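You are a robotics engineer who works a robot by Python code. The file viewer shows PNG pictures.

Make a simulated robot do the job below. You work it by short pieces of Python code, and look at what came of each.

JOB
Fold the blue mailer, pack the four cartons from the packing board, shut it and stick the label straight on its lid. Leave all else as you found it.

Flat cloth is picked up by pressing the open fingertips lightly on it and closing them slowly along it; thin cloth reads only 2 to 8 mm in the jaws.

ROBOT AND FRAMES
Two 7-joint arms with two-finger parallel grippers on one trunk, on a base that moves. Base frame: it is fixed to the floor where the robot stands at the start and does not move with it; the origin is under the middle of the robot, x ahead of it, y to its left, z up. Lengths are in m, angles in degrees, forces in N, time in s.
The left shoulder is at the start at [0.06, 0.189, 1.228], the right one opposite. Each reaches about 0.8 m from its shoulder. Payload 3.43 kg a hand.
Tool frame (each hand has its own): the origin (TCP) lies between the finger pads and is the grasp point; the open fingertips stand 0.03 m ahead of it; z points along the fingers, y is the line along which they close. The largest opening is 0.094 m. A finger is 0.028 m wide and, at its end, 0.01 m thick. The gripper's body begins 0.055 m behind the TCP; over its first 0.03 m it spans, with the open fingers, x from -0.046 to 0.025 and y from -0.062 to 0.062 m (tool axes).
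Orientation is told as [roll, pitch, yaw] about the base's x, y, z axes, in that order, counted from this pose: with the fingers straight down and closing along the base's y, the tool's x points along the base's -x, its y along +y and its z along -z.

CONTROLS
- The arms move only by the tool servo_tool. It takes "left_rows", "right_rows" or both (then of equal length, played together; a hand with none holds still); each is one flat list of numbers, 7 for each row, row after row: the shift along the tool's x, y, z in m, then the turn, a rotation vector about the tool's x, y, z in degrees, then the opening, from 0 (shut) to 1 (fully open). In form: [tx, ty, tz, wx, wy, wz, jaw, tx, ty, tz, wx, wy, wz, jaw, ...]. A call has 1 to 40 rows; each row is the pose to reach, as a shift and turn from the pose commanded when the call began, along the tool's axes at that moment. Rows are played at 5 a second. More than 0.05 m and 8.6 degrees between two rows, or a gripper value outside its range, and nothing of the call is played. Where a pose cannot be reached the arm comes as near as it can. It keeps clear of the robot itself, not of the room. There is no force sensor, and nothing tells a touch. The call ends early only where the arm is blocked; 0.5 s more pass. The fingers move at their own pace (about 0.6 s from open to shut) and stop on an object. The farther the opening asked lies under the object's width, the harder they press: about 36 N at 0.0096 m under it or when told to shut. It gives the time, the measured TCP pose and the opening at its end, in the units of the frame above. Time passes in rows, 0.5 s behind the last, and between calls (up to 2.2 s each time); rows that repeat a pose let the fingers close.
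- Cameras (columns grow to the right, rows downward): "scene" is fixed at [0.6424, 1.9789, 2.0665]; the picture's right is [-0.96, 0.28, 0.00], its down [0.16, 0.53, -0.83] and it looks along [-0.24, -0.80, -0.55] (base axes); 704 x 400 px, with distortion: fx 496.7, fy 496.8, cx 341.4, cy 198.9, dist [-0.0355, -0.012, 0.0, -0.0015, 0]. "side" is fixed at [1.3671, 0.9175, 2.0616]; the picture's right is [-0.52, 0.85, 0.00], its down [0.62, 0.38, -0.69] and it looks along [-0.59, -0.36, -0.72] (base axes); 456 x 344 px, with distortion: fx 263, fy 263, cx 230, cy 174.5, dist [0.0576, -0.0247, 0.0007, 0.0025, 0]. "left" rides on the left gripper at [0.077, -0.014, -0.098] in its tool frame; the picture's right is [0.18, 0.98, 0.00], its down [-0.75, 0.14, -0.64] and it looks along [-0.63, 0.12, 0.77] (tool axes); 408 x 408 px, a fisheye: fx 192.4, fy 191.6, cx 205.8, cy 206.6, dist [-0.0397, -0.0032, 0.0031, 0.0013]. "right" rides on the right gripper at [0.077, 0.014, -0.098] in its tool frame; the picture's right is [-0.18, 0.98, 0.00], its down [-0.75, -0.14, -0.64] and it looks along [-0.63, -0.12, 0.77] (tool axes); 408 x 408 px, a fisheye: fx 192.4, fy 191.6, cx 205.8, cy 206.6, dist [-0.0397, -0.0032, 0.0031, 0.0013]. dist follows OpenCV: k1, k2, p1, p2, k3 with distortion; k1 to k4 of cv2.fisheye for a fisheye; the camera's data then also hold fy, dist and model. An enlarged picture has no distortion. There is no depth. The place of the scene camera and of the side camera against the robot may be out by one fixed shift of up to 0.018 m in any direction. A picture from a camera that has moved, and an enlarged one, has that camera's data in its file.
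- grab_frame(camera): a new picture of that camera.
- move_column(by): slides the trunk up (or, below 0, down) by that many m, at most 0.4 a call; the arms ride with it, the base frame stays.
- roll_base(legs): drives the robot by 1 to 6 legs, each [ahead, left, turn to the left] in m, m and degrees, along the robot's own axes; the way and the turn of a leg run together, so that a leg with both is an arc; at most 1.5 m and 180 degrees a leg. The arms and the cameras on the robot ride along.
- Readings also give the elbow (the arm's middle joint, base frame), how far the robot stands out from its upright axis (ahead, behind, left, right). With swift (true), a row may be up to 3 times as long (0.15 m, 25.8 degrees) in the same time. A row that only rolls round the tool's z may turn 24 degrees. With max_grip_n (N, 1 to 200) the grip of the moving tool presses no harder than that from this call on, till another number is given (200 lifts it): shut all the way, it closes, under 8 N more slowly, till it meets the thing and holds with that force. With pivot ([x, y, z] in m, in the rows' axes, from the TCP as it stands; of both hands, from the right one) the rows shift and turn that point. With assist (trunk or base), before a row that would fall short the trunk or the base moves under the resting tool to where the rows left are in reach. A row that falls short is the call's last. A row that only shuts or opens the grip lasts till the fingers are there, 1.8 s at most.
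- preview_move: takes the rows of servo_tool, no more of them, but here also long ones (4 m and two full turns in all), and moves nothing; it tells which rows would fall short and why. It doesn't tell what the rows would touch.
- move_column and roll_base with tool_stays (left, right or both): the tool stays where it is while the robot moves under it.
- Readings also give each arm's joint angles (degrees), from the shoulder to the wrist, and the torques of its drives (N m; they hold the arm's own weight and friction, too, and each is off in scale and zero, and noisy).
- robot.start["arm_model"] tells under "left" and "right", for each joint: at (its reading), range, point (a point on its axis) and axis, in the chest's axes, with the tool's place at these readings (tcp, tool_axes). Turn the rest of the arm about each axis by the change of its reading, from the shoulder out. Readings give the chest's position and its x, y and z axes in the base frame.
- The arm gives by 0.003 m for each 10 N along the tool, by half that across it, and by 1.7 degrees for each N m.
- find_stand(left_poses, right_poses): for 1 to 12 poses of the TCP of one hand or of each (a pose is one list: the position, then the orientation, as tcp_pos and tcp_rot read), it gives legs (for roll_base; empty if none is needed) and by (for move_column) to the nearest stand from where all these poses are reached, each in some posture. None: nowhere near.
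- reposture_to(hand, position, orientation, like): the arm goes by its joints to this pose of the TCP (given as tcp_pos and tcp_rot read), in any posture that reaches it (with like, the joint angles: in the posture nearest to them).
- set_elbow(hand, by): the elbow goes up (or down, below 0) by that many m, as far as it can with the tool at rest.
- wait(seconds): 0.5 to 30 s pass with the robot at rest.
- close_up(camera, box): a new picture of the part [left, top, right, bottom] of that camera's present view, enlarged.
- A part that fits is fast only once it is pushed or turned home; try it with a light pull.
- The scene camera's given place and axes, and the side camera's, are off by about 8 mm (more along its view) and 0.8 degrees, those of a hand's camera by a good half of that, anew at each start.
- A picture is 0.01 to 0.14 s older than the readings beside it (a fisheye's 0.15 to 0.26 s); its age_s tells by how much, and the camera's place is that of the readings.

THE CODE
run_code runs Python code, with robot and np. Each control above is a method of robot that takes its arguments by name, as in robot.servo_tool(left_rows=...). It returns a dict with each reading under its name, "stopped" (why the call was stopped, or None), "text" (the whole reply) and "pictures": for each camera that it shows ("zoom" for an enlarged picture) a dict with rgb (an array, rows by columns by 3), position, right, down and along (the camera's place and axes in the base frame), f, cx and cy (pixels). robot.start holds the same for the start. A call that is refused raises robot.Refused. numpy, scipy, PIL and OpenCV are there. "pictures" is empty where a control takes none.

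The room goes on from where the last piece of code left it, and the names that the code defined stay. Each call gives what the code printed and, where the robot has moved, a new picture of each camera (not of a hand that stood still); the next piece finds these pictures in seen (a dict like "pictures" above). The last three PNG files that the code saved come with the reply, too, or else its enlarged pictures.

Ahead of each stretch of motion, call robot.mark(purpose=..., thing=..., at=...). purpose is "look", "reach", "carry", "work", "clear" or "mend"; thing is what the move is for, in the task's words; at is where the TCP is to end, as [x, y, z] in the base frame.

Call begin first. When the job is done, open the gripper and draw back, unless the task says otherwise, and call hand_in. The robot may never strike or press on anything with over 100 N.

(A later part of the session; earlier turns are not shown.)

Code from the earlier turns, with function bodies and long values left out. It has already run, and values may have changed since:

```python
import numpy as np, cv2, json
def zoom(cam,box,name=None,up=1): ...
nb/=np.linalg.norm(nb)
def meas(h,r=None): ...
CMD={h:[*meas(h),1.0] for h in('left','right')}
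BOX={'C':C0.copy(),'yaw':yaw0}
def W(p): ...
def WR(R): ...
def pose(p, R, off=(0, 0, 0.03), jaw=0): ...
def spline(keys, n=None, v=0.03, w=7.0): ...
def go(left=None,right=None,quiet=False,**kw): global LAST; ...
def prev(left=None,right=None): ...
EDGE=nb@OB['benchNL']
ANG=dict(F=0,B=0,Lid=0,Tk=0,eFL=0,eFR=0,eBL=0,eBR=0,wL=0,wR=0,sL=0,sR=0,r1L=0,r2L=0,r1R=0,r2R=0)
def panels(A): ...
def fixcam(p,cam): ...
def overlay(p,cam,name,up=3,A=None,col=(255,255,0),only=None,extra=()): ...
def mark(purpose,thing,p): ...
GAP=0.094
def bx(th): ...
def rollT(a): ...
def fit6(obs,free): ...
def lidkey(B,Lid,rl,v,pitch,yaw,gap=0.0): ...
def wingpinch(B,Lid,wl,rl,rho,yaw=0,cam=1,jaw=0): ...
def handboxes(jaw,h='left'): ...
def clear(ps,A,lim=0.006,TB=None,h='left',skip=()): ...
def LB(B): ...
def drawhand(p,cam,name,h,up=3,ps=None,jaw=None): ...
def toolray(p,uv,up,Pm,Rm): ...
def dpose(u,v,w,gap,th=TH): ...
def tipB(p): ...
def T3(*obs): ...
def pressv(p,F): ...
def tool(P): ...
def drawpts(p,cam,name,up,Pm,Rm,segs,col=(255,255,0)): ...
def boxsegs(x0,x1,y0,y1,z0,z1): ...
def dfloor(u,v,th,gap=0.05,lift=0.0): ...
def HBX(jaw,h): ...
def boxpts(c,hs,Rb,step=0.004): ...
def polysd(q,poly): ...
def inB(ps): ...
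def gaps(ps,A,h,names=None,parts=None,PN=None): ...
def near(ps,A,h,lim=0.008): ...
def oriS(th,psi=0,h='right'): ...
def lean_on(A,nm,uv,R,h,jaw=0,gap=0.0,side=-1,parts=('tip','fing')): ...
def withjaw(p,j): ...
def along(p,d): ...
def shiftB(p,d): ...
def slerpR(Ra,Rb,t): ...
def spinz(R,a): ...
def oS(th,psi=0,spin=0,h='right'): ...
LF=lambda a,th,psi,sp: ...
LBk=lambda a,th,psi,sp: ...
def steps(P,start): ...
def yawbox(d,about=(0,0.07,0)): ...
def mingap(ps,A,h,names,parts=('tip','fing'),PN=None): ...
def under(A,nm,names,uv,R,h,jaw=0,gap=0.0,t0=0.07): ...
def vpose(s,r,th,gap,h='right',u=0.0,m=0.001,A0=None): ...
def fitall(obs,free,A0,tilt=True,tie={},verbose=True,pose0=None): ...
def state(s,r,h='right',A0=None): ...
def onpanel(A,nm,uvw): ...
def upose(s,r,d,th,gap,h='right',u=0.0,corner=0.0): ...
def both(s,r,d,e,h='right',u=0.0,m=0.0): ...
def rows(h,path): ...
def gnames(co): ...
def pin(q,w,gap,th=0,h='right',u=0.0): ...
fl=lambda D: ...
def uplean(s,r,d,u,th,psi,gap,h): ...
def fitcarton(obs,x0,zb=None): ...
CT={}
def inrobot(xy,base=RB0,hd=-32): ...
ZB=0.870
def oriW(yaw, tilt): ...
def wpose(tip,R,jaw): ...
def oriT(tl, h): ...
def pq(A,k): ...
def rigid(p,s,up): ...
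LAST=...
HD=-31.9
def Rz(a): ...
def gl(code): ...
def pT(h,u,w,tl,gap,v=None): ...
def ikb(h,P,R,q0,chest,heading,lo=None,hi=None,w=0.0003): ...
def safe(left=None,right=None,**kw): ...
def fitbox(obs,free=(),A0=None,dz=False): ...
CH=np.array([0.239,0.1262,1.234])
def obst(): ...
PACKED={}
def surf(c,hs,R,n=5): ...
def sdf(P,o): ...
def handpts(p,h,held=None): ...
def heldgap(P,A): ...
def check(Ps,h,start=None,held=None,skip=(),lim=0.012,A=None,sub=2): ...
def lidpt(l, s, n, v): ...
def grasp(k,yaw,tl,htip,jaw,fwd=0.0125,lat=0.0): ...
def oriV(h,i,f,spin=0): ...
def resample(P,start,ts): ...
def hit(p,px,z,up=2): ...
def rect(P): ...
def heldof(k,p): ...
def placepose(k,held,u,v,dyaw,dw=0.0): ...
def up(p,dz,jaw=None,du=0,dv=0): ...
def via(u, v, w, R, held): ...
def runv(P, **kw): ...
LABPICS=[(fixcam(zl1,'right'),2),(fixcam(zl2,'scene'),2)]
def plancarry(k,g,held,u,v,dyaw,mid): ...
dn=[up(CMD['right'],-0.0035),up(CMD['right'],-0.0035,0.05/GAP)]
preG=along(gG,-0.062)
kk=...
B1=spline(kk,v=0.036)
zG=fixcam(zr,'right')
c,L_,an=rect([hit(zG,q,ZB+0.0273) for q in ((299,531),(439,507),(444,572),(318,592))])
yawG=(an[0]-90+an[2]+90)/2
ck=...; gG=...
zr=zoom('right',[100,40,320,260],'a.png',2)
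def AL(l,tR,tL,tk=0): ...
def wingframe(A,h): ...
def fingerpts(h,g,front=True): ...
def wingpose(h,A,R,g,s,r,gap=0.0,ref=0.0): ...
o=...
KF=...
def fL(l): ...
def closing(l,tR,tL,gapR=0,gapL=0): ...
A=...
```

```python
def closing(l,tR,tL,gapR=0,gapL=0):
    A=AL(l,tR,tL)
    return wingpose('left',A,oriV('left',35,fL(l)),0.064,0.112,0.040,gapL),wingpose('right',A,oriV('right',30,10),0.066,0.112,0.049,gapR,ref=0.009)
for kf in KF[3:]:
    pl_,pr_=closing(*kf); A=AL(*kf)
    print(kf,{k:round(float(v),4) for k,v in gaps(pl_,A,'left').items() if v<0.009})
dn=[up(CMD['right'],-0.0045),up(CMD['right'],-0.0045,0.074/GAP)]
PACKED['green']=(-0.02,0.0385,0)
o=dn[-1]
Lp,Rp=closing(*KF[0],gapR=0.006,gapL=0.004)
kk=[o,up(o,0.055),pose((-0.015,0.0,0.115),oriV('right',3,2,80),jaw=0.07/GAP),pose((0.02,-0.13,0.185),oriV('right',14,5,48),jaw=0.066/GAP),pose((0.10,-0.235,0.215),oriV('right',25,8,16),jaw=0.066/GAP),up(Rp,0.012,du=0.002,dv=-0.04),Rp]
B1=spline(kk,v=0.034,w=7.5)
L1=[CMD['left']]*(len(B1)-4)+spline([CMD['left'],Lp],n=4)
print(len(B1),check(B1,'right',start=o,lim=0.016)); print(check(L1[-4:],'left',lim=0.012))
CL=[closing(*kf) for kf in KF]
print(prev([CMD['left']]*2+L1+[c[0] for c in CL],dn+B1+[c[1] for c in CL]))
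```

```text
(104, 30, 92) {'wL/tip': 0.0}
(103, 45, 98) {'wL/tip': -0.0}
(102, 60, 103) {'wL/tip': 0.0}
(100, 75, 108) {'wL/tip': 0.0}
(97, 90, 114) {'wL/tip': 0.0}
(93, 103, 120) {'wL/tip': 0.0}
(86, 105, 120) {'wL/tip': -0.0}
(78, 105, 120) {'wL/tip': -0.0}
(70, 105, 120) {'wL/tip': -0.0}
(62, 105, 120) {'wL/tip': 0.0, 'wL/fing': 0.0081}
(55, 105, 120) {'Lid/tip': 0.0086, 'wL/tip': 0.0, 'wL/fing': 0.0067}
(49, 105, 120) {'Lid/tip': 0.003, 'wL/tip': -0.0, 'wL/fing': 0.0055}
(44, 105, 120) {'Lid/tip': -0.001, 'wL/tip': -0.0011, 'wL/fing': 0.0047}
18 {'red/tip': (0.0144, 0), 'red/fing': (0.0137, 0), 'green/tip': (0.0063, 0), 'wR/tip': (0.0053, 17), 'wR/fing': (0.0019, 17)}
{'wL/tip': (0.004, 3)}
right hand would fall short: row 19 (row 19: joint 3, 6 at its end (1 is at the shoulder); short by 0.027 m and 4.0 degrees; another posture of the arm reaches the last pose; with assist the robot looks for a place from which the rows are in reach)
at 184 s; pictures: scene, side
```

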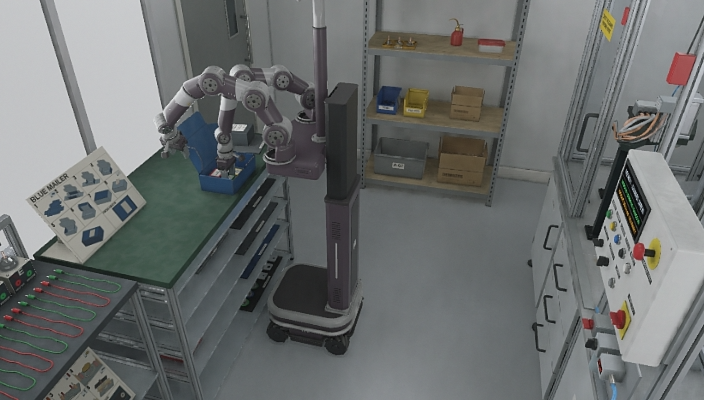

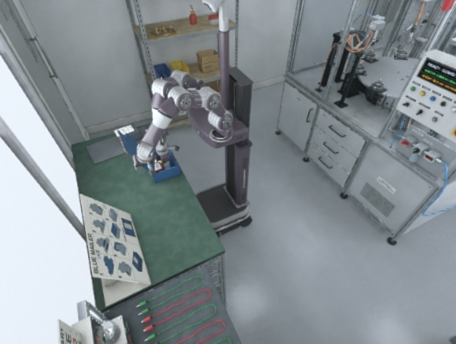

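```python
A=AL(*KF[0])
for i,f,g in ((30,10,0.066),(22,12,0.066),(22,15,0.066),(18,12,0.066),(22,12,0.03),(25,14,0.03),(25,12,0.0),(20,12,0.0),(20,18,0.066)):
    p=wingpose('right',A,oriV('right',i,f),g,0.112,0.049,0.008,ref=0.009)
    print(i,f,g,tipB(p),[ikb('right',q[0],q[1],[0,40,10,80,40,45,-130],CH,HD,lo={5:1}) for q in (p,up(p,0.012,dv=-0.04))])
```

```text
30 10 0.066 [ 0.188  -0.1732  0.1734] [(array([  10.,   51.,    8.,   71.,   40.,   54., -129.]), np.float64(0.0), np.float64(0.0)), (array([  14.,   60.,  -12.,   83.,   39.,   54., -132.]), np.float64(2.7), np.float64(1.8))]
22 12 0.066 [ 0.1888 -0.1741  0.176 ] [(array([   7.,   47.,    9.,   76.,   34.,   45., -124.]), np.float64(0.0), np.float64(0.0)), (array([  12.,   47.,    8.,   74.,   32.,   50., -126.]), np.float64(0.0), np.float64(0.0))]
22 15 0.066 [ 0.1898 -0.1741  0.1777] [(array([   7.,   44.,   11.,   78.,   37.,   42., -128.]), np.float64(0.0), np.float64(0.0)), (array([  12.,   45.,    9.,   76.,   36.,   46., -130.]), np.float64(0.0), np.float64(0.0))]
18 12 0.066 [ 0.1889 -0.1744  0.1768] [(array([   5.,   45.,    9.,   77.,   29.,   43., -118.]), np.float64(0.0), np.float64(0.0)), (array([  10.,   46.,    8.,   75.,   28.,   47., -121.]), np.float64(0.0), np.float64(0.0))]
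22 12 0.03 [ 0.1712 -0.1741  0.1723] [(array([   7.,   43.,   11.,   80.,   36.,   43., -127.]), np.float64(0.0), np.float64(0.0)), (array([  12.,   44.,   10.,   78.,   34.,   47., -129.]), np.float64(0.0), np.float64(0.0))]
25 14 0.03 [ 0.172  -0.1738  0.1722] [(array([   9.,   43.,   13.,   81.,   42.,   43., -134.]), np.float64(0.0), np.float64(0.0)), (array([  13.,   43.,   11.,   79.,   39.,   47., -135.]), np.float64(0.0), np.float64(0.0))]
25 12 0.0 [ 0.1564 -0.1738  0.1686] [(array([   9.,   41.,   13.,   83.,   41.,   43., -133.]), np.float64(0.0), np.float64(0.0)), (array([  14.,   42.,   12.,   81.,   38.,   47., -134.]), np.float64(0.0), np.float64(0.0))]
20 12 0.0 [ 0.1566 -0.1743  0.1695] [(array([   7.,   40.,   13.,   84.,   35.,   39., -127.]), np.float64(0.0), np.float64(0.0)), (array([  12.,   40.,   12.,   83.,   33.,   43., -129.]), np.float64(0.0), np.float64(0.0))]
20 18 0.066 [ 0.1981 -0.1746  0.1765] [(array([   6.,   43.,   12.,   79.,   38.,   37., -130.]), np.float64(0.0), np.float64(0.0)), (array([  11.,   44.,   10.,   77.,   37.,   41., -131.]), np.float64(0.0), np.float64(0.0))]
at 184 s; pictures: none, as the robot has not moved
```

```python
def closing(l,tR,tL,gapR=0,gapL=0):
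    A=AL(l,tR,tL); iR=float(np.interp(tR,[10,90],[22,29])); fR=float(np.interp(l,[44,93,105],[2,9,12]))
    return wingpose('left',A,oriV('left',35,fL(l)),0.064,0.112,0.040,gapL),wingpose('right',A,oriV('right',iR,fR),0.066,0.112,0.049,gapR,ref=0.009)
Lp,Rp=closing(*KF[0],gapR=0.006,gapL=0.004)
kk=[o,up(o,0.055),pose((-0.015,0.0,0.115),oriV('right',3,2,80),jaw=0.07/GAP),pose((0.02,-0.13,0.185),oriV('right',11,6,48),jaw=0.066/GAP),pose((0.115,-0.24,0.212),oriV('right',19,10,14),jaw=0.066/GAP),up(Rp,0.008,du=0.006,dv=-0.045),Rp]
B1=spline(kk,v=0.034,w=7.5)
L1=[CMD['left']]*(len(B1)-4)+spline([CMD['left'],Lp],n=4)
ck=check(B1,'right',start=o,lim=0.016,sub=4); print(len(B1),ck)
CL=[closing(*kf) for kf in KF]
for kf,c in zip(KF,CL): print(kf,{k:round(float(v),4) for k,v in gaps(c[1],AL(*kf),'right').items() if v<0.008})
t=prev([CMD['left']]*2+L1+[c[0] for c in CL],dn+B1+[c[1] for c in CL]); print(t)
if 'every row' in t and min(v[0] for k,v in ck.items() if k.startswith('wR'))>0.0045:
    mark('carry','green carton',dn[0]); r=go(None,dn)
    mark('reach','blue mailer: lid wings',Rp); r=safe(L1,B1,max_grip_n=200)
    zl=zoom('left',[40,40,340,340],'a.png',2); zr=zoom('right',[60,40,360,340],'b.png',2); zs=zoom('scene',[160,100,280,205],'c.png',2)
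```

```text
18 {'base/tip': (0.0158, 0), 'red/tip': (0.0142, 1), 'red/fing': (0.0137, 0), 'yellow/tip': (0.0158, 0), 'green/tip': (0.0063, 0), 'wR/tip': (0.005, 17), 'wR/fing': (0.0023, 17)}
(113.3, 1.7, 75.6) {'wR/tip': -0.0, 'wR/fing': 0.0038}
(108, 10, 79) {'wR/tip': 0.0004, 'wR/fing': 0.0051}
(105, 20, 86) {'wR/tip': 0.0, 'wR/fing': 0.0059}
(104, 30, 92) {'wR/tip': 0.0003, 'wR/fing': 0.0065}
(103, 45, 98) {'wR/tip': 0.0, 'wR/fing': 0.0069}
(102, 60, 103) {'wR/tip': 0.0}
(100, 75, 108) {'wR/tip': 0.0}
(97, 90, 114) {'wR/tip': 0.0}
(93, 103, 120) {'wR/tip': -0.0}
(86, 105, 120) {'wR/tip': 0.0}
(78, 105, 120) {'wR/tip': 0.0}
(70, 105, 120) {'wR/tip': 0.0}
(62, 105, 120) {'wR/tip': 0.0}
(55, 105, 120) {'wR/tip': -0.0}
(49, 105, 120) {'Lid/tip': 0.0056, 'wR/tip': 0.0}
(44, 105, 120) {'Lid/tip': 0.001, 'wR/tip': 0.0, 'wR/fing': 0.0078}
every row is in reach
at 184 s; pictures: scene, side
```

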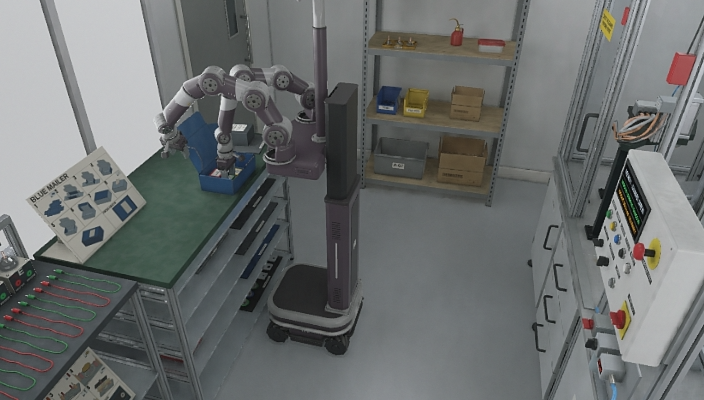

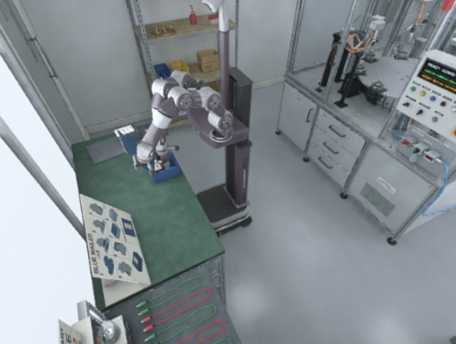

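```python
def closing(l,tR,tL,gapR=0,gapL=0):
    A=AL(l,tR,tL); iR=float(np.interp(tR,[10,90],[22,29])); fR=float(np.interp(l,[44,93,105],[2,9,12]))
    return wingpose('left',A,oriV('left',35,fL(l)),0.064,0.112,0.040,gapL),wingpose('right',A,oriV('right',iR,fR),0.066,0.115,0.049,gapR,ref=0.009)
Lp,Rp=closing(*KF[0],gapL=0.004); Rp=up(Rp,0,du=0.008)
kk[-2:]=[up(Rp,0.008,du=0.004,dv=-0.045),Rp]
B1=spline(kk,v=0.034,w=7.5)
L1=[CMD['left']]*(len(B1)-4)+spline([CMD['left'],Lp],n=4)
ck=check(B1,'right',start=o,lim=0.016,sub=4); print(len(B1),ck)
CL=[closing(*kf) for kf in KF]
t=prev([CMD['left']]*2+L1+[c[0] for c in CL],dn+B1+[c[1] for c in CL]); print(t)
if 'every row' in t and min(v[0] for k,v in ck.items() if k.startswith('wR'))>0.0045:
    mark('carry','green carton',dn[0]); r=go(None,dn)
    mark('reach','blue mailer: lid wings',Rp); r=safe(L1,B1,max_grip_n=200)
    zl=zoom('left',[40,40,340,340],'a.png',2); zr=zoom('right',[60,40,360,340],'b.png',2); zs=zoom('scene',[160,100,280,205],'c.png',2)
```

```text
18 {'base/tip': (0.0158, 0), 'red/tip': (0.0142, 1), 'red/fing': (0.0137, 0), 'yellow/tip': (0.0158, 0), 'green/tip': (0.0063, 0), 'wR/tip': (0.0078, 17), 'wR/fing': (0.0081, 17)}
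every row is in reach
left tip(B) [0.1203 0.168  0.202 ] err mm [-0.5  1.2  0.9] deg 0.3 gap 0.0518 q [14.0, 25.6, 30.8, 79.2, 42.0, 50.7, -135.2] tq [0.4, -12.93, -8.05, -3.52, 0.68, 0.32, -0.28]
right tip(B) [-0.0182  0.0386  0.0063] err mm [ 0.6 -1.4 -1.2] deg 0.5 gap 0.0742 q [-36.5, 52.0, 17.4, 94.1, -1.5, 16.0, 37.2] tq [0.18, -14.29, -7.94, -1.93, -0.03, 0.03, 0.02]
t 185.0 stopped None chest [0.241, 0.1282, 1.2336] [0.2371, 0.1262, -31.9]
left tip(B) [0.128  0.14   0.1923] err mm [-0.6 -0.2  0.2] deg 0.3 gap 0.064 q [12.4, 27.8, 34.9, 74.1, 47.7, 52.7, -138.2] tq [-0.07, -12.62, -8.22, -3.82, 0.85, 0.36, -0.3]
right tip(B) [ 0.1888 -0.1728  0.1838] err mm [-0.5  1.   1.2] deg 0.6 gap 0.0657 q [7.4, 42.9, 14.7, 72.8, 33.7, 46.0, -123.9] tq [0.05, -15.19, -10.0, -4.57, 0.37, 0.07, 0.05]
t 189.1 stopped None chest [0.2405, 0.1261, 1.2377] [0.2371, 0.1262, -31.9]
at 189 s; pictures: scene, right, left, side, a.png, b.png, c.png
```

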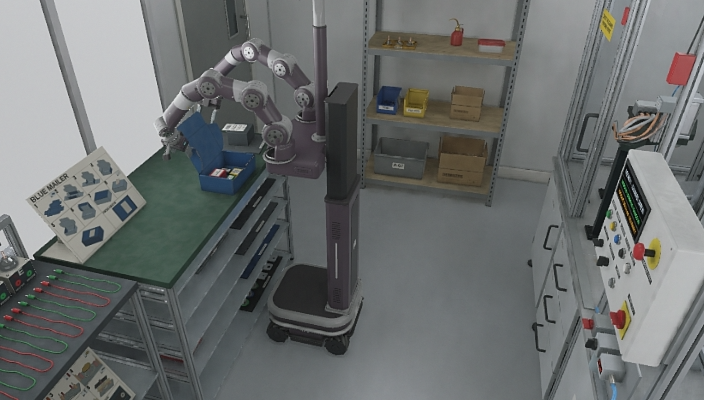

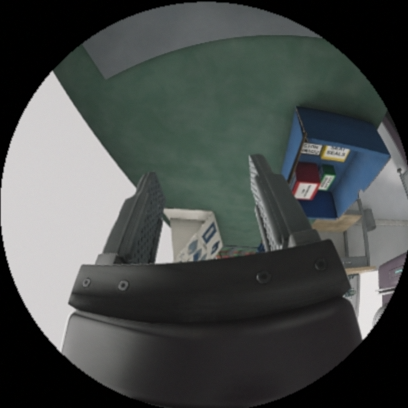

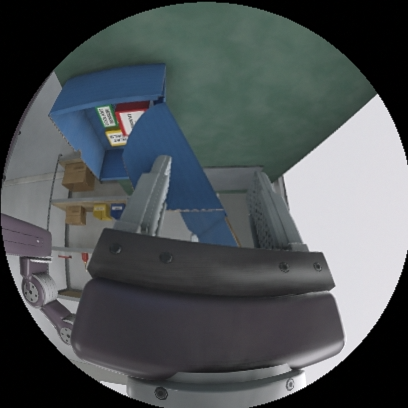

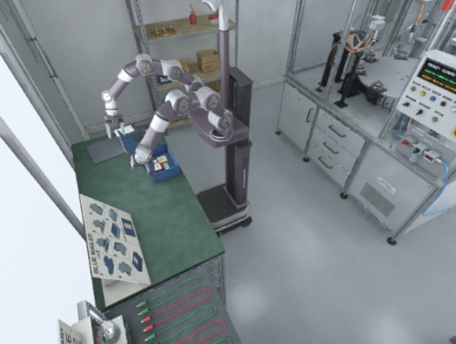

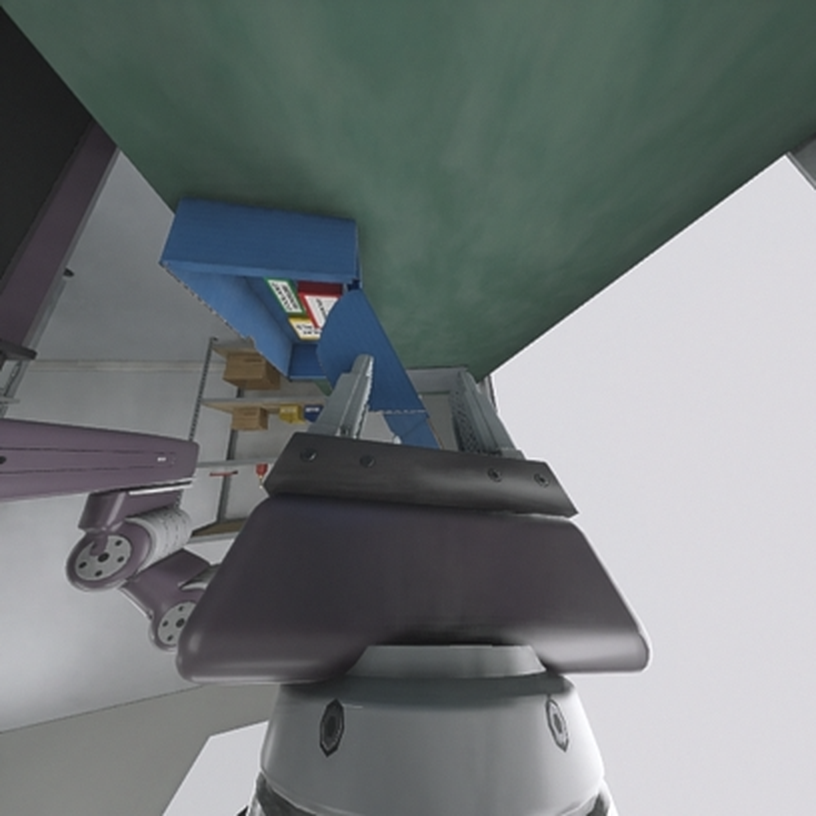

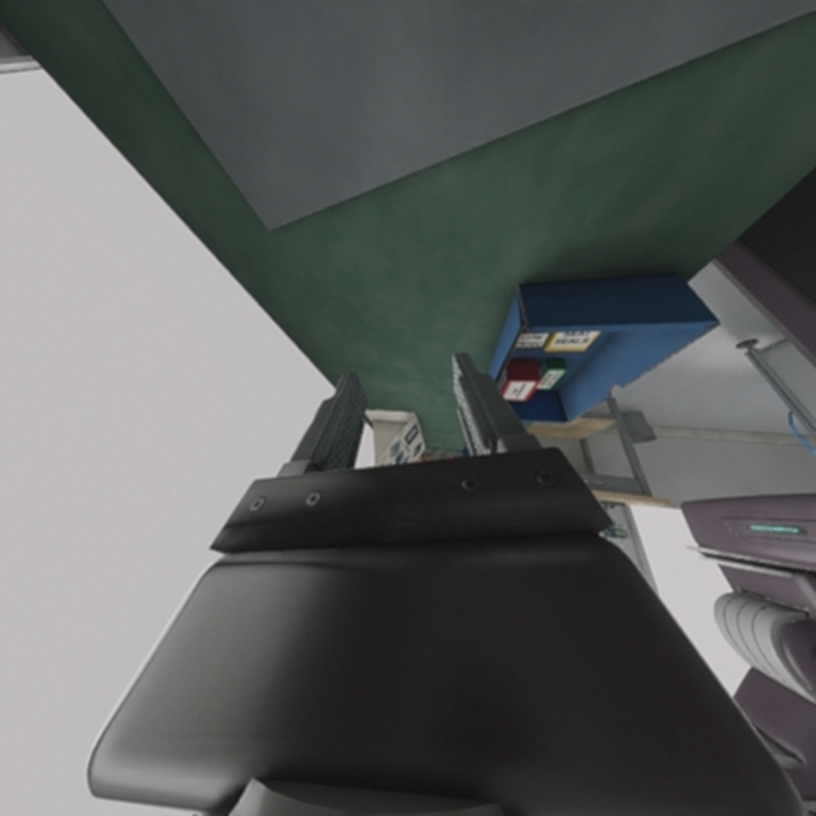

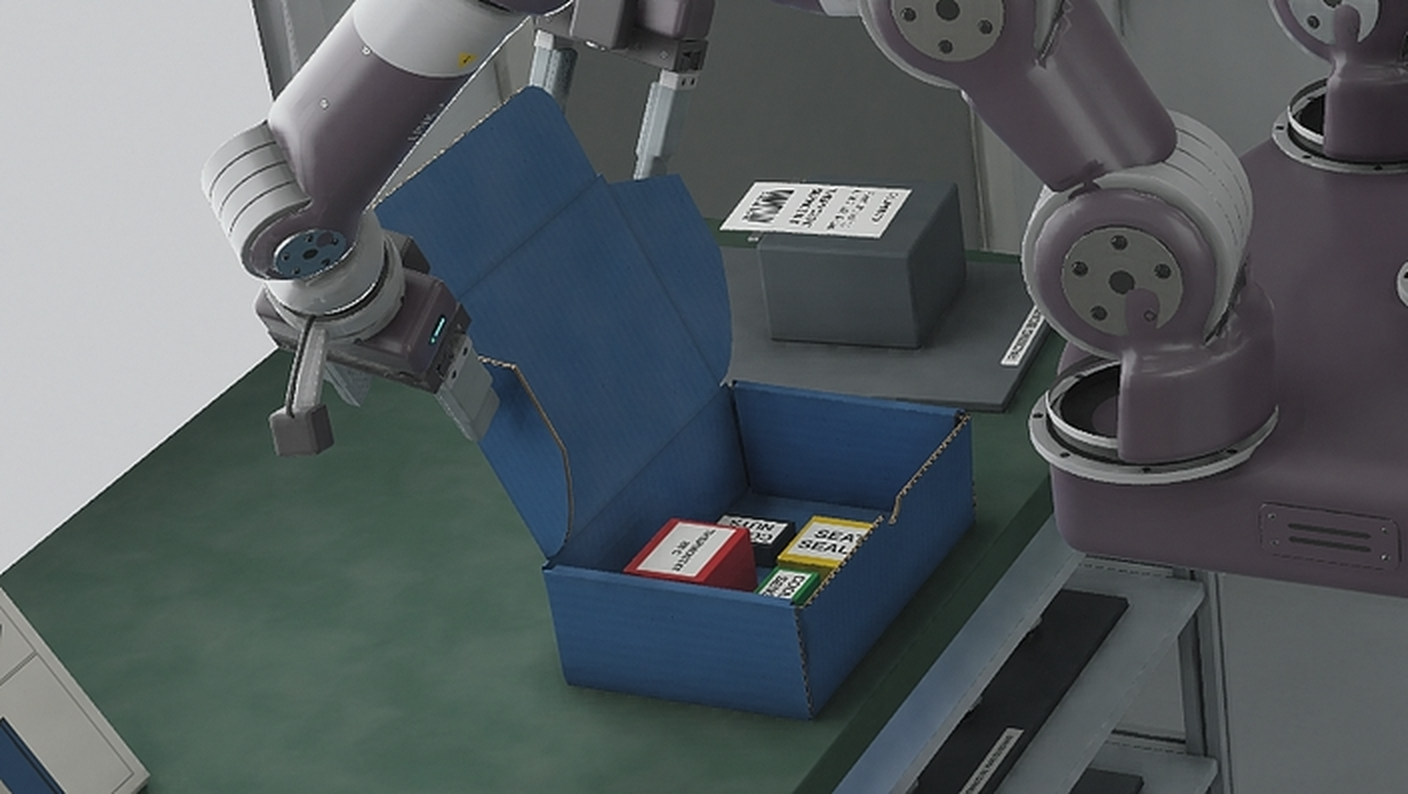

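```python
ONLY=['Lid','wL','wR','Tk','sL','sR','F','B']
def look(A,sc=[160,100,280,205],bl=[45,45,255,255],br=[190,70,400,280]):
    global zl,zr,zs
    zl=zoom('left',bl,'t.png',1); zr=zoom('right',br,'t.png',1); zs=zoom('scene',sc,'t.png',1)
    overlay(zl,'left','a.png',2,A,only=ONLY); overlay(zr,'right','b.png',2,A,only=ONLY); overlay(zs,'scene','c.png',2,A,only=ONLY)
look(ANG)
```

```text
at 189 s; pictures: a.png, b.png, c.png
```

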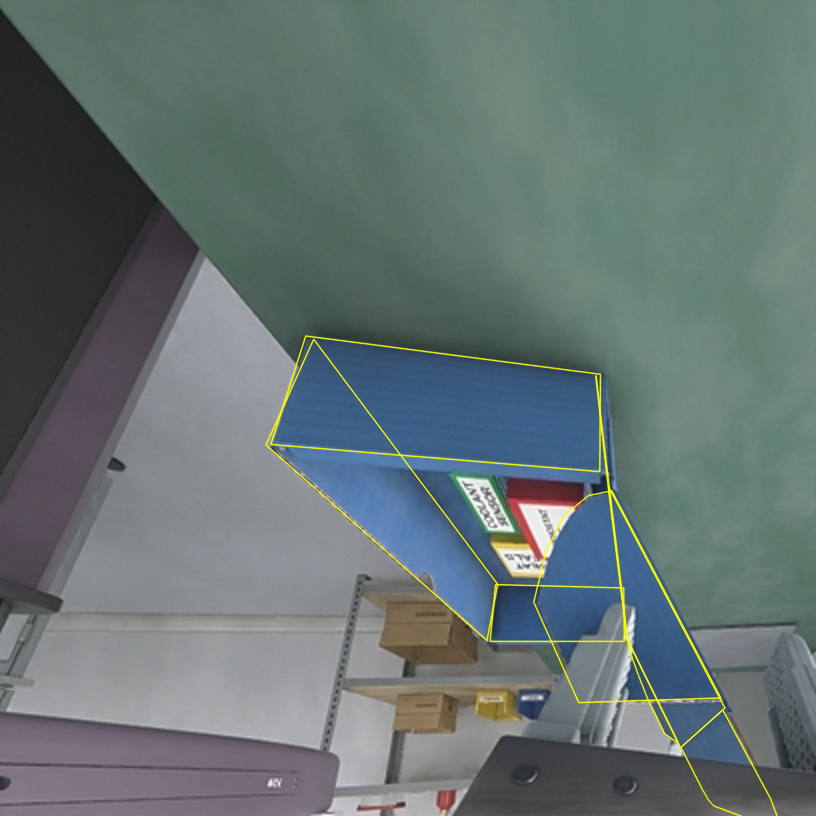

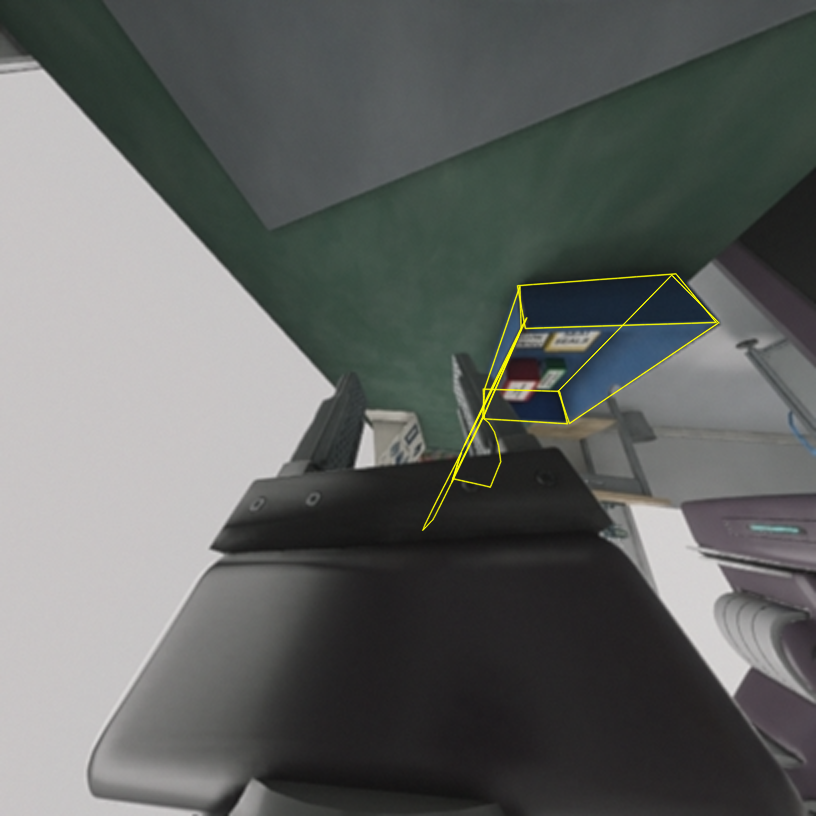

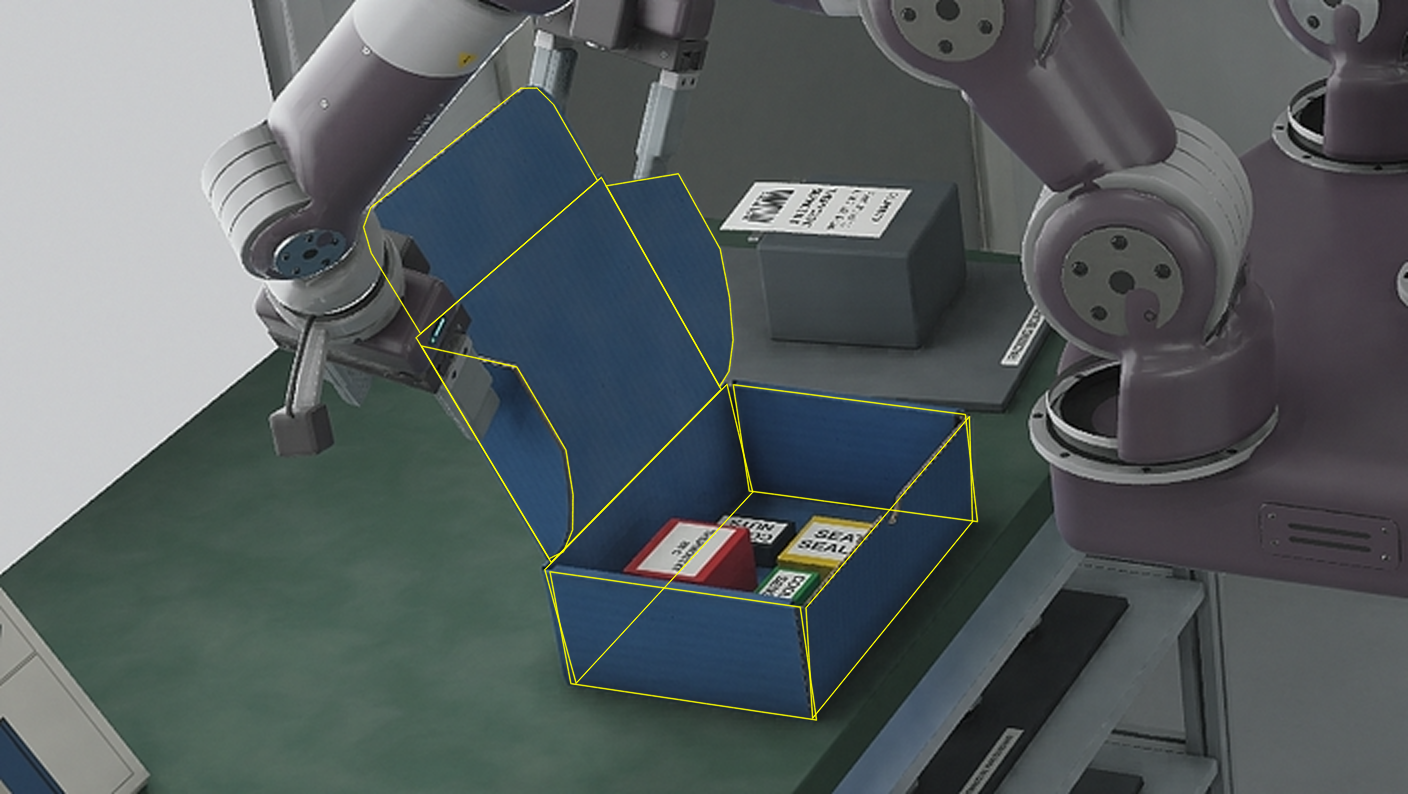

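```python
mark('work','blue mailer: fold lid wings in',CL[8][1])
r=safe([c[0] for c in CL[:5]],[c[1] for c in CL[:5]])
look(AL(*KF[4]),br=[150,60,340,250])
```

```text
left tip(B) [0.1052 0.1188 0.1923] err mm [ 0.7 -0.2 -0.4] deg 0.3 gap 0.064 q [10.3, 22.3, 38.2, 79.7, 50.5, 49.6, -140.0] tq [-0.04, -12.19, -7.82, -3.01, 0.64, 0.61, -0.25]
right tip(B) [ 0.12   -0.1609  0.1974] err mm [-0.8 -1.  -1.7] deg 0.4 gap 0.0656 q [8.4, 28.3, 22.1, 88.4, 42.0, 42.2, -134.0] tq [-0.26, -12.78, -9.12, -3.69, 0.31, 0.28, 0.06]
t 191.2 stopped None chest [0.2408, 0.1272, 1.238] [0.2371, 0.1262, -31.9]
at 191 s; pictures: scene, right, left, side, a.png, b.png, c.png
```

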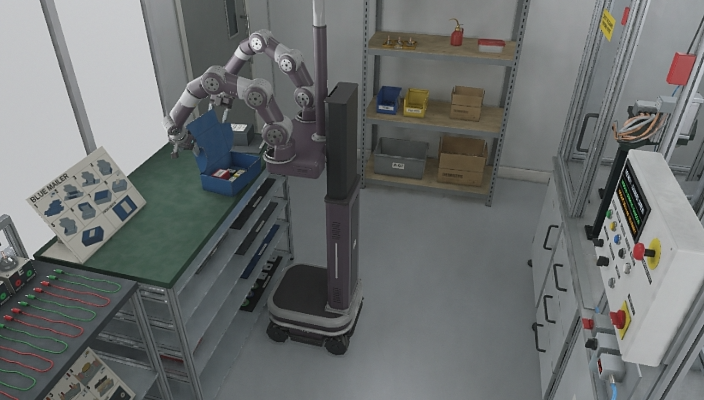

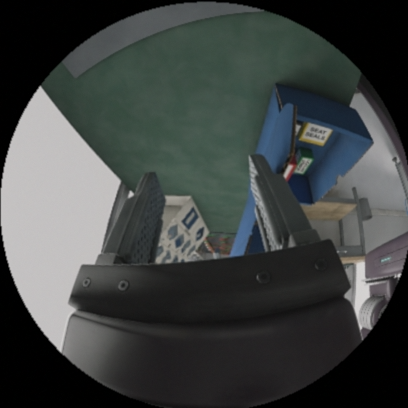

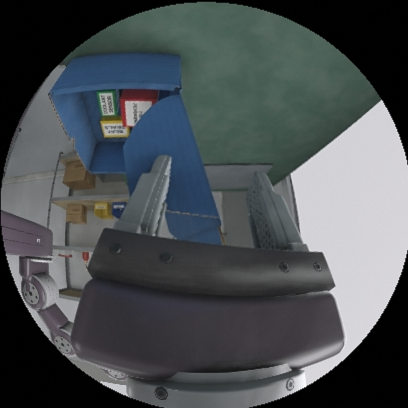

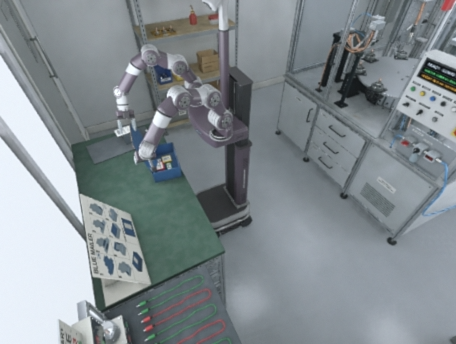

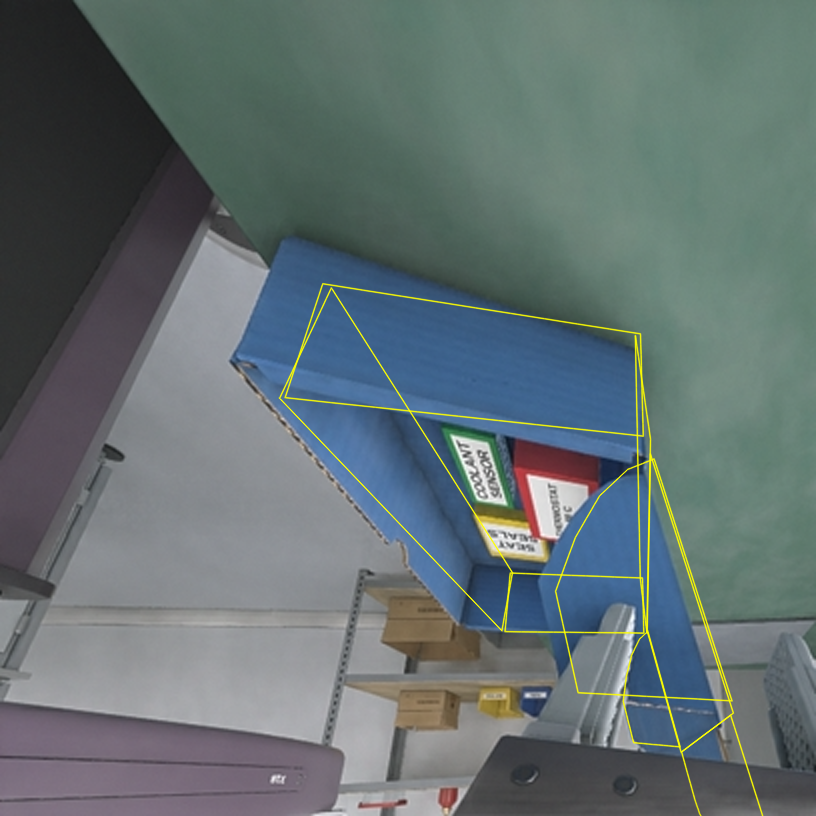

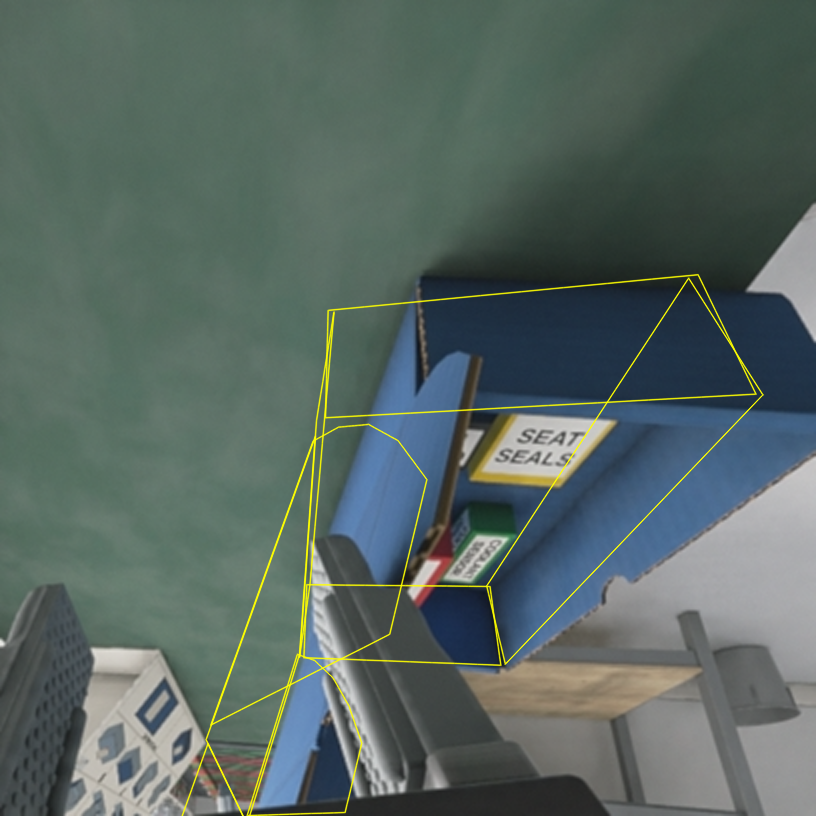

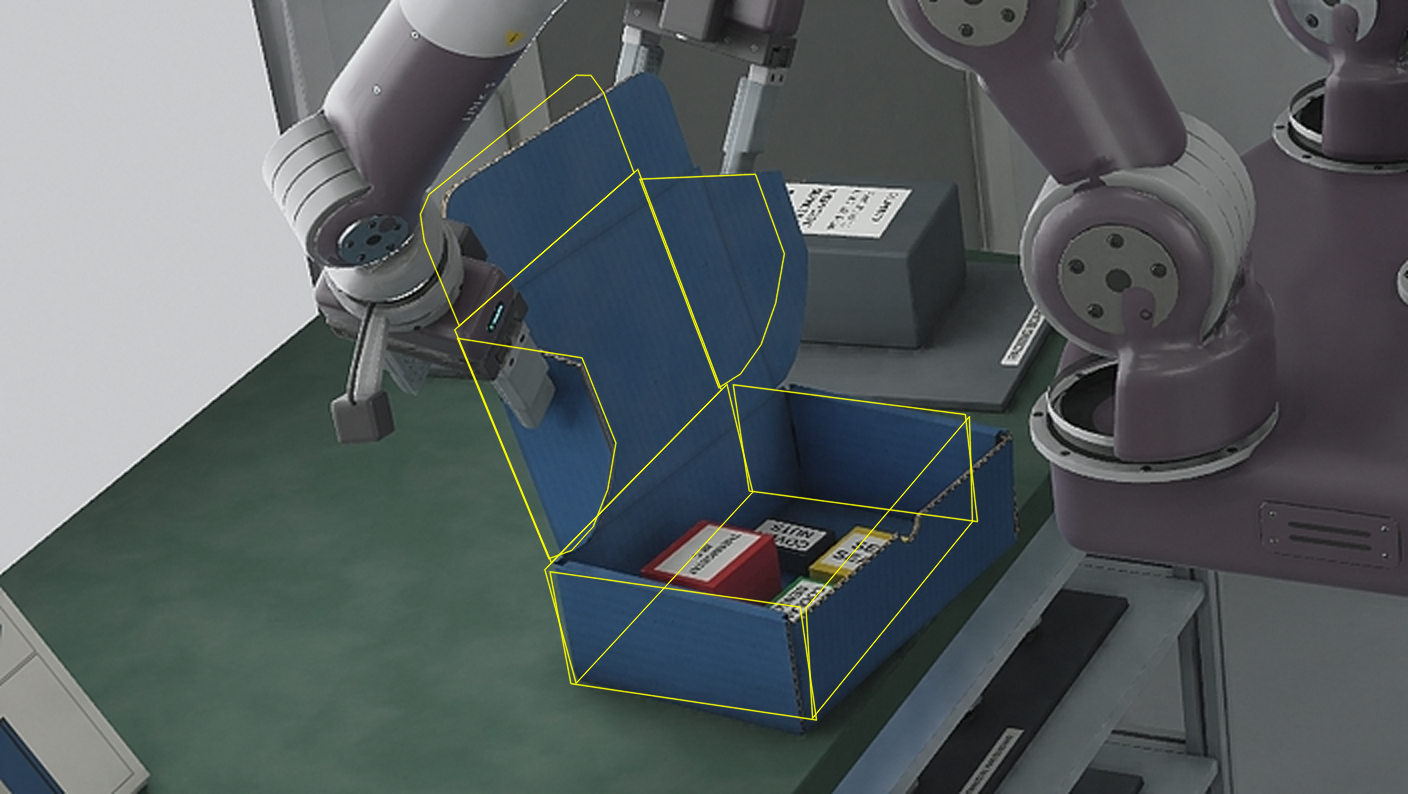

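```python
A0=AL(*KF[4])
obs=[(zs,'scene',2,[((-0.08,0.124,-0.003),(803,735)),((0.08,0.124,0.078),(552,566)),((-0.08,0.124,0.077),(790,622)),((-0.08,-0.124,-0.003),(1017,535)),((-0.084,-0.122,0.077),(1010,437)),(('wL',5),(580,362)),(('Lid',1),(693,168)),(('wR',5),(778,172))]),
(zl,'left',2,[((-0.08,0.124,-0.003),(284,238)),((-0.085,0.122,0.0765),(232,358)),((0.08,0.124,0.0765),(634,452)),(('wL',6),(716,713)),(('wL',4),(541,584))]),
(zr,'right',2,[((0.08,-0.124,-0.003),(421,277)),((-0.08,-0.124,-0.003),(783,293)),(('wR',5),(436,527))])]
Cn,yn,An=fitbox(obs,('Lid','wL','wR'),A0)
C_old,y_old=BOX['C'].copy(),BOX['yaw']
BOX['C']=Cn; BOX['yaw']=yn; ANG.update(An)
print('l',95-ANG['Lid'],'inside',BOX['C']@nb-EDGE-0.005,[round(float(W((-0.0815,v,0))@nb-EDGE-0.005),4) for v in (0.124,-0.124)])
for h in ('left','right'):
    p=(*meas(h),CMD[h][2]); print(h,tipB(p),{k:round(float(v),4) for k,v in gaps(p,ANG,h).items() if v<0.015})
overlay(zl,'left','a.png',2,ANG,only=ONLY); overlay(zr,'right','b.png',2,ANG,only=ONLY); overlay(zs,'scene','c.png',2,ANG,only=ONLY)
```

```text
du,dv,dyaw,dz [-0.0215  0.0021 -8.2992  0.    ] {'Lid': np.float64(-9.3), 'wL': np.float64(87.8), 'wR': np.float64(4.8)} res [0.9 1.4 0.4 1.4 1.3 0.2 1.  1.2 1.6 1.3 1.1 2.7 0.1 1.6 1.3 1.9]
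l 104.34340831907006 inside 0.07705983674984712 [0.0139, -0.0211]
left [0.1085 0.1338 0.1923] {'wL/tip': 0.0016, 'wL/fing': 0.0144}
right [ 0.1636 -0.1408  0.1974] {'wR/tip': 0.0004, 'wR/fing': 0.0065}
at 191 s; pictures: a.png, b.png, c.png
```

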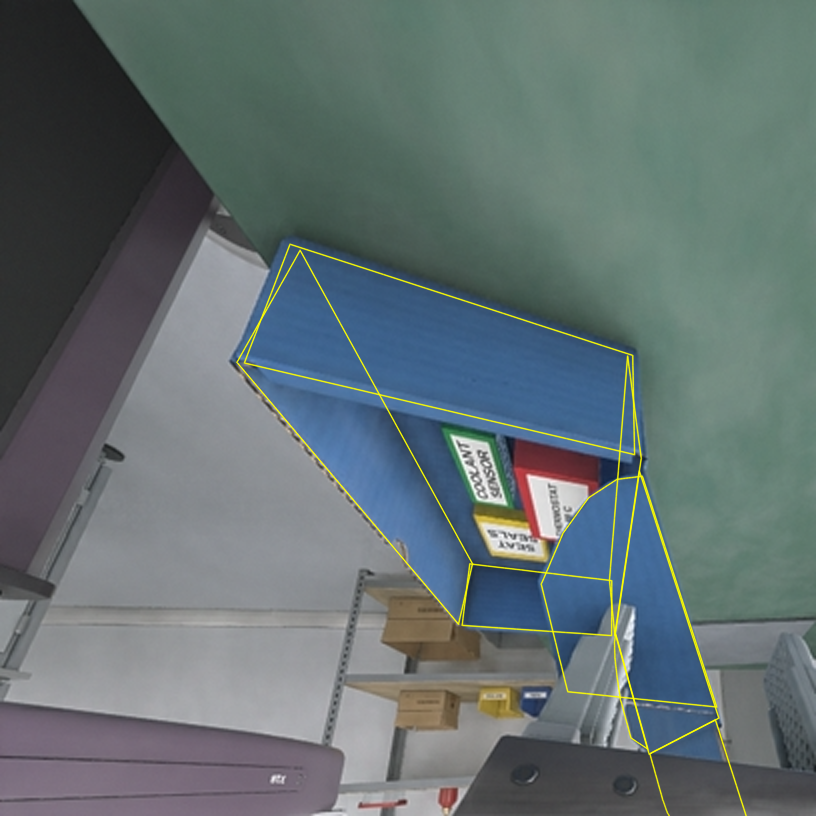

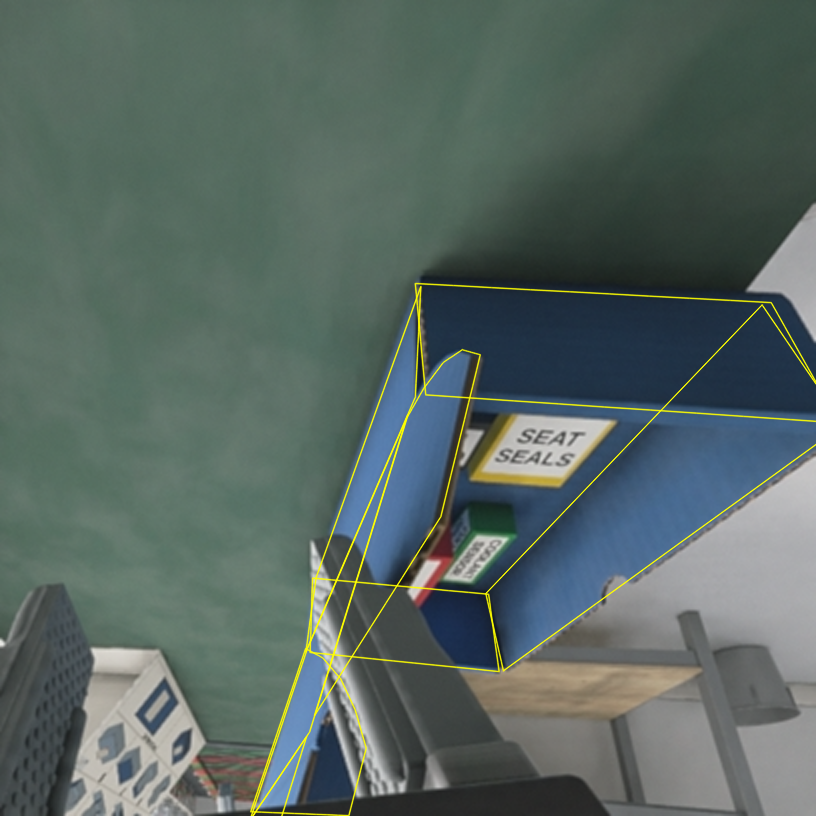

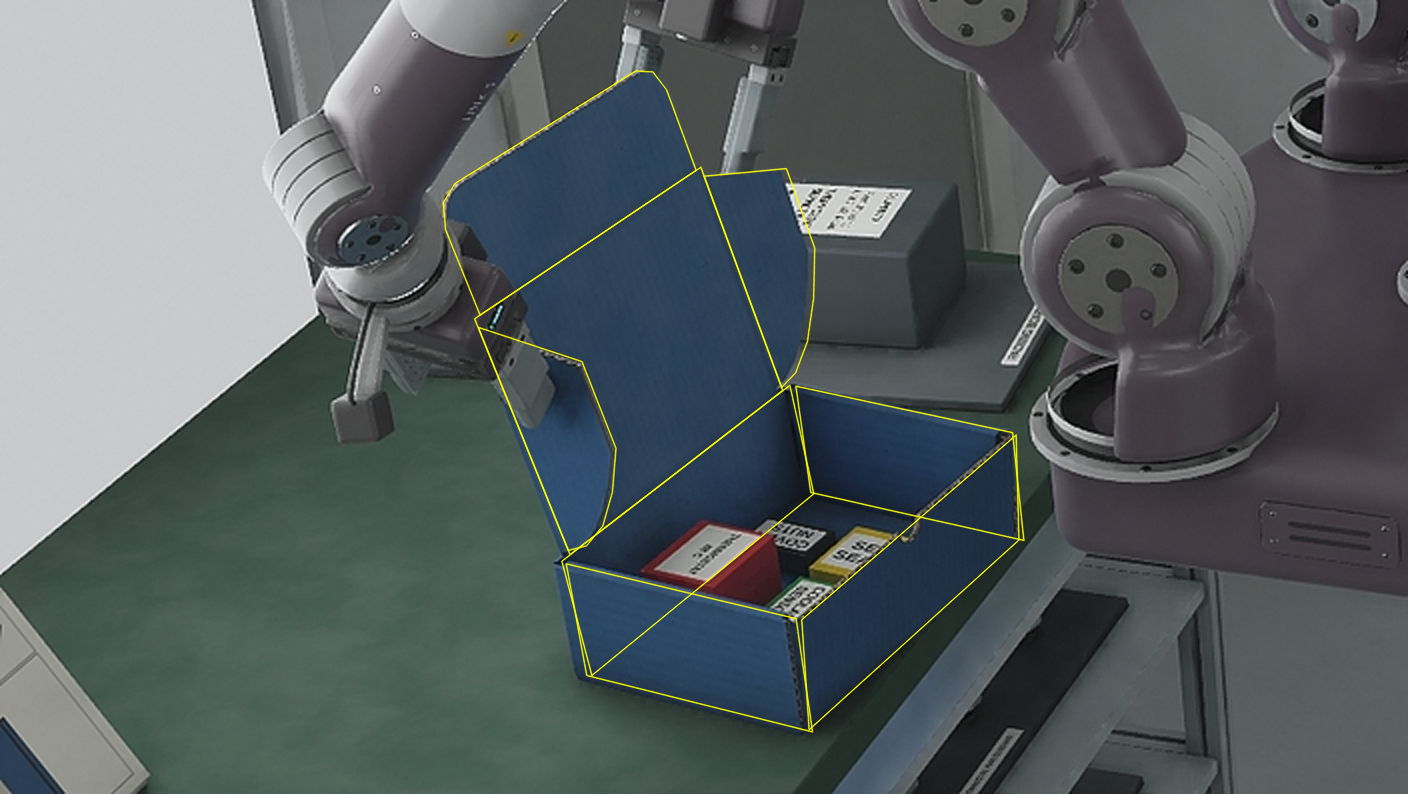

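```python
Rl=oriV('left',35,0)
def holdL(dw,dv=0,du=0): return pose((-0.031+du,0.1205+dv,0.078+dw),Rl,off=(0.0135,0,0.03),jaw=0.064/GAP)
Aw=dict(ANG); Aw['wL']=76
c0=CMD['left']
kk=[c0,up(c0,-0.006,dv=0.016,du=-0.008),pose((0.045,0.175,0.14),oriV('left',35,5),jaw=0.064/GAP),holdL(0.026,0.014,0.004),holdL(0.006)]
Ls=spline(kk,v=0.03)+[holdL(-0.0045)]
print(len(Ls),check(Ls[1:],'left',start=Ls[0],A=Aw,lim=0.014,sub=3))
mark('mend','blue mailer: hold it by the left wall',Ls[-1])
t=prev(Ls); print(t)
```

```text
9 {'wL/tip': (0.007, 4), 'wL/fing': (0.0107, 5), 'rL/tip': (-0.0011, 7), 'F/tip': (0.0109, 7), 'sL/tip': (-0.0013, 7), 'iL/tip': (-0.0007, 7)}
every row is in reach
at 191 s; pictures: scene, side
```

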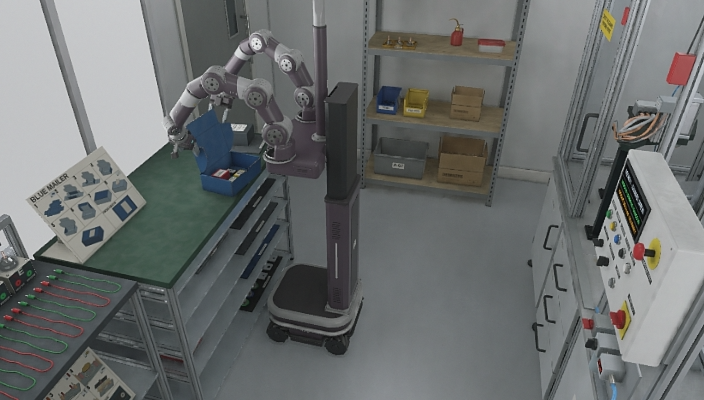

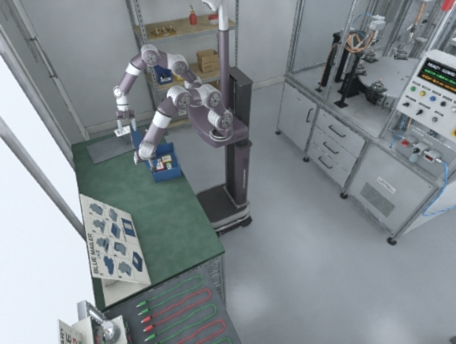

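```python
kk=[c0,up(c0,-0.004,dv=0.018,du=-0.008),pose((0.042,0.178,0.142),oriV('left',35,5),jaw=0.064/GAP),holdL(0.028,0.02,0.002),holdL(0.007)]
Ls=spline(kk,v=0.028)
print(len(Ls),check(Ls[1:],'left',start=Ls[0],A=Aw,lim=0.014,sub=3))
r=safe(Ls)
look(Aw,bl=[110,70,300,250],br=[150,60,340,250])
```

```text
9 {'wL/tip': (0.0121, 5), 'rL/tip': (0.007, 7), 'sL/tip': (0.0085, 7), 'iL/tip': (0.009, 7)}
left tip(B) [-0.0311  0.1084  0.0918] err mm [-0.1 -1.1 -0.9] deg 0.1 gap 0.0641 q [12.0, 20.3, 53.4, 90.1, 52.6, 42.8, -157.2] tq [1.46, -10.13, -6.32, -0.73, 0.41, 0.65, -0.31]
right tip(B) [ 0.1652 -0.1421  0.1996] err mm [ 1.  -2.4  0.5] deg 0.3 gap 0.0656 q [8.3, 28.3, 22.1, 88.3, 42.0, 42.1, -133.9] tq [0.01, -13.67, -8.89, -3.38, 0.27, 0.31, -0.01]
t 193.5 stopped None chest [0.2407, 0.1271, 1.2381] [0.2372, 0.1262, -31.9]
at 194 s; pictures: scene, left, side, a.png, b.png, c.png
```

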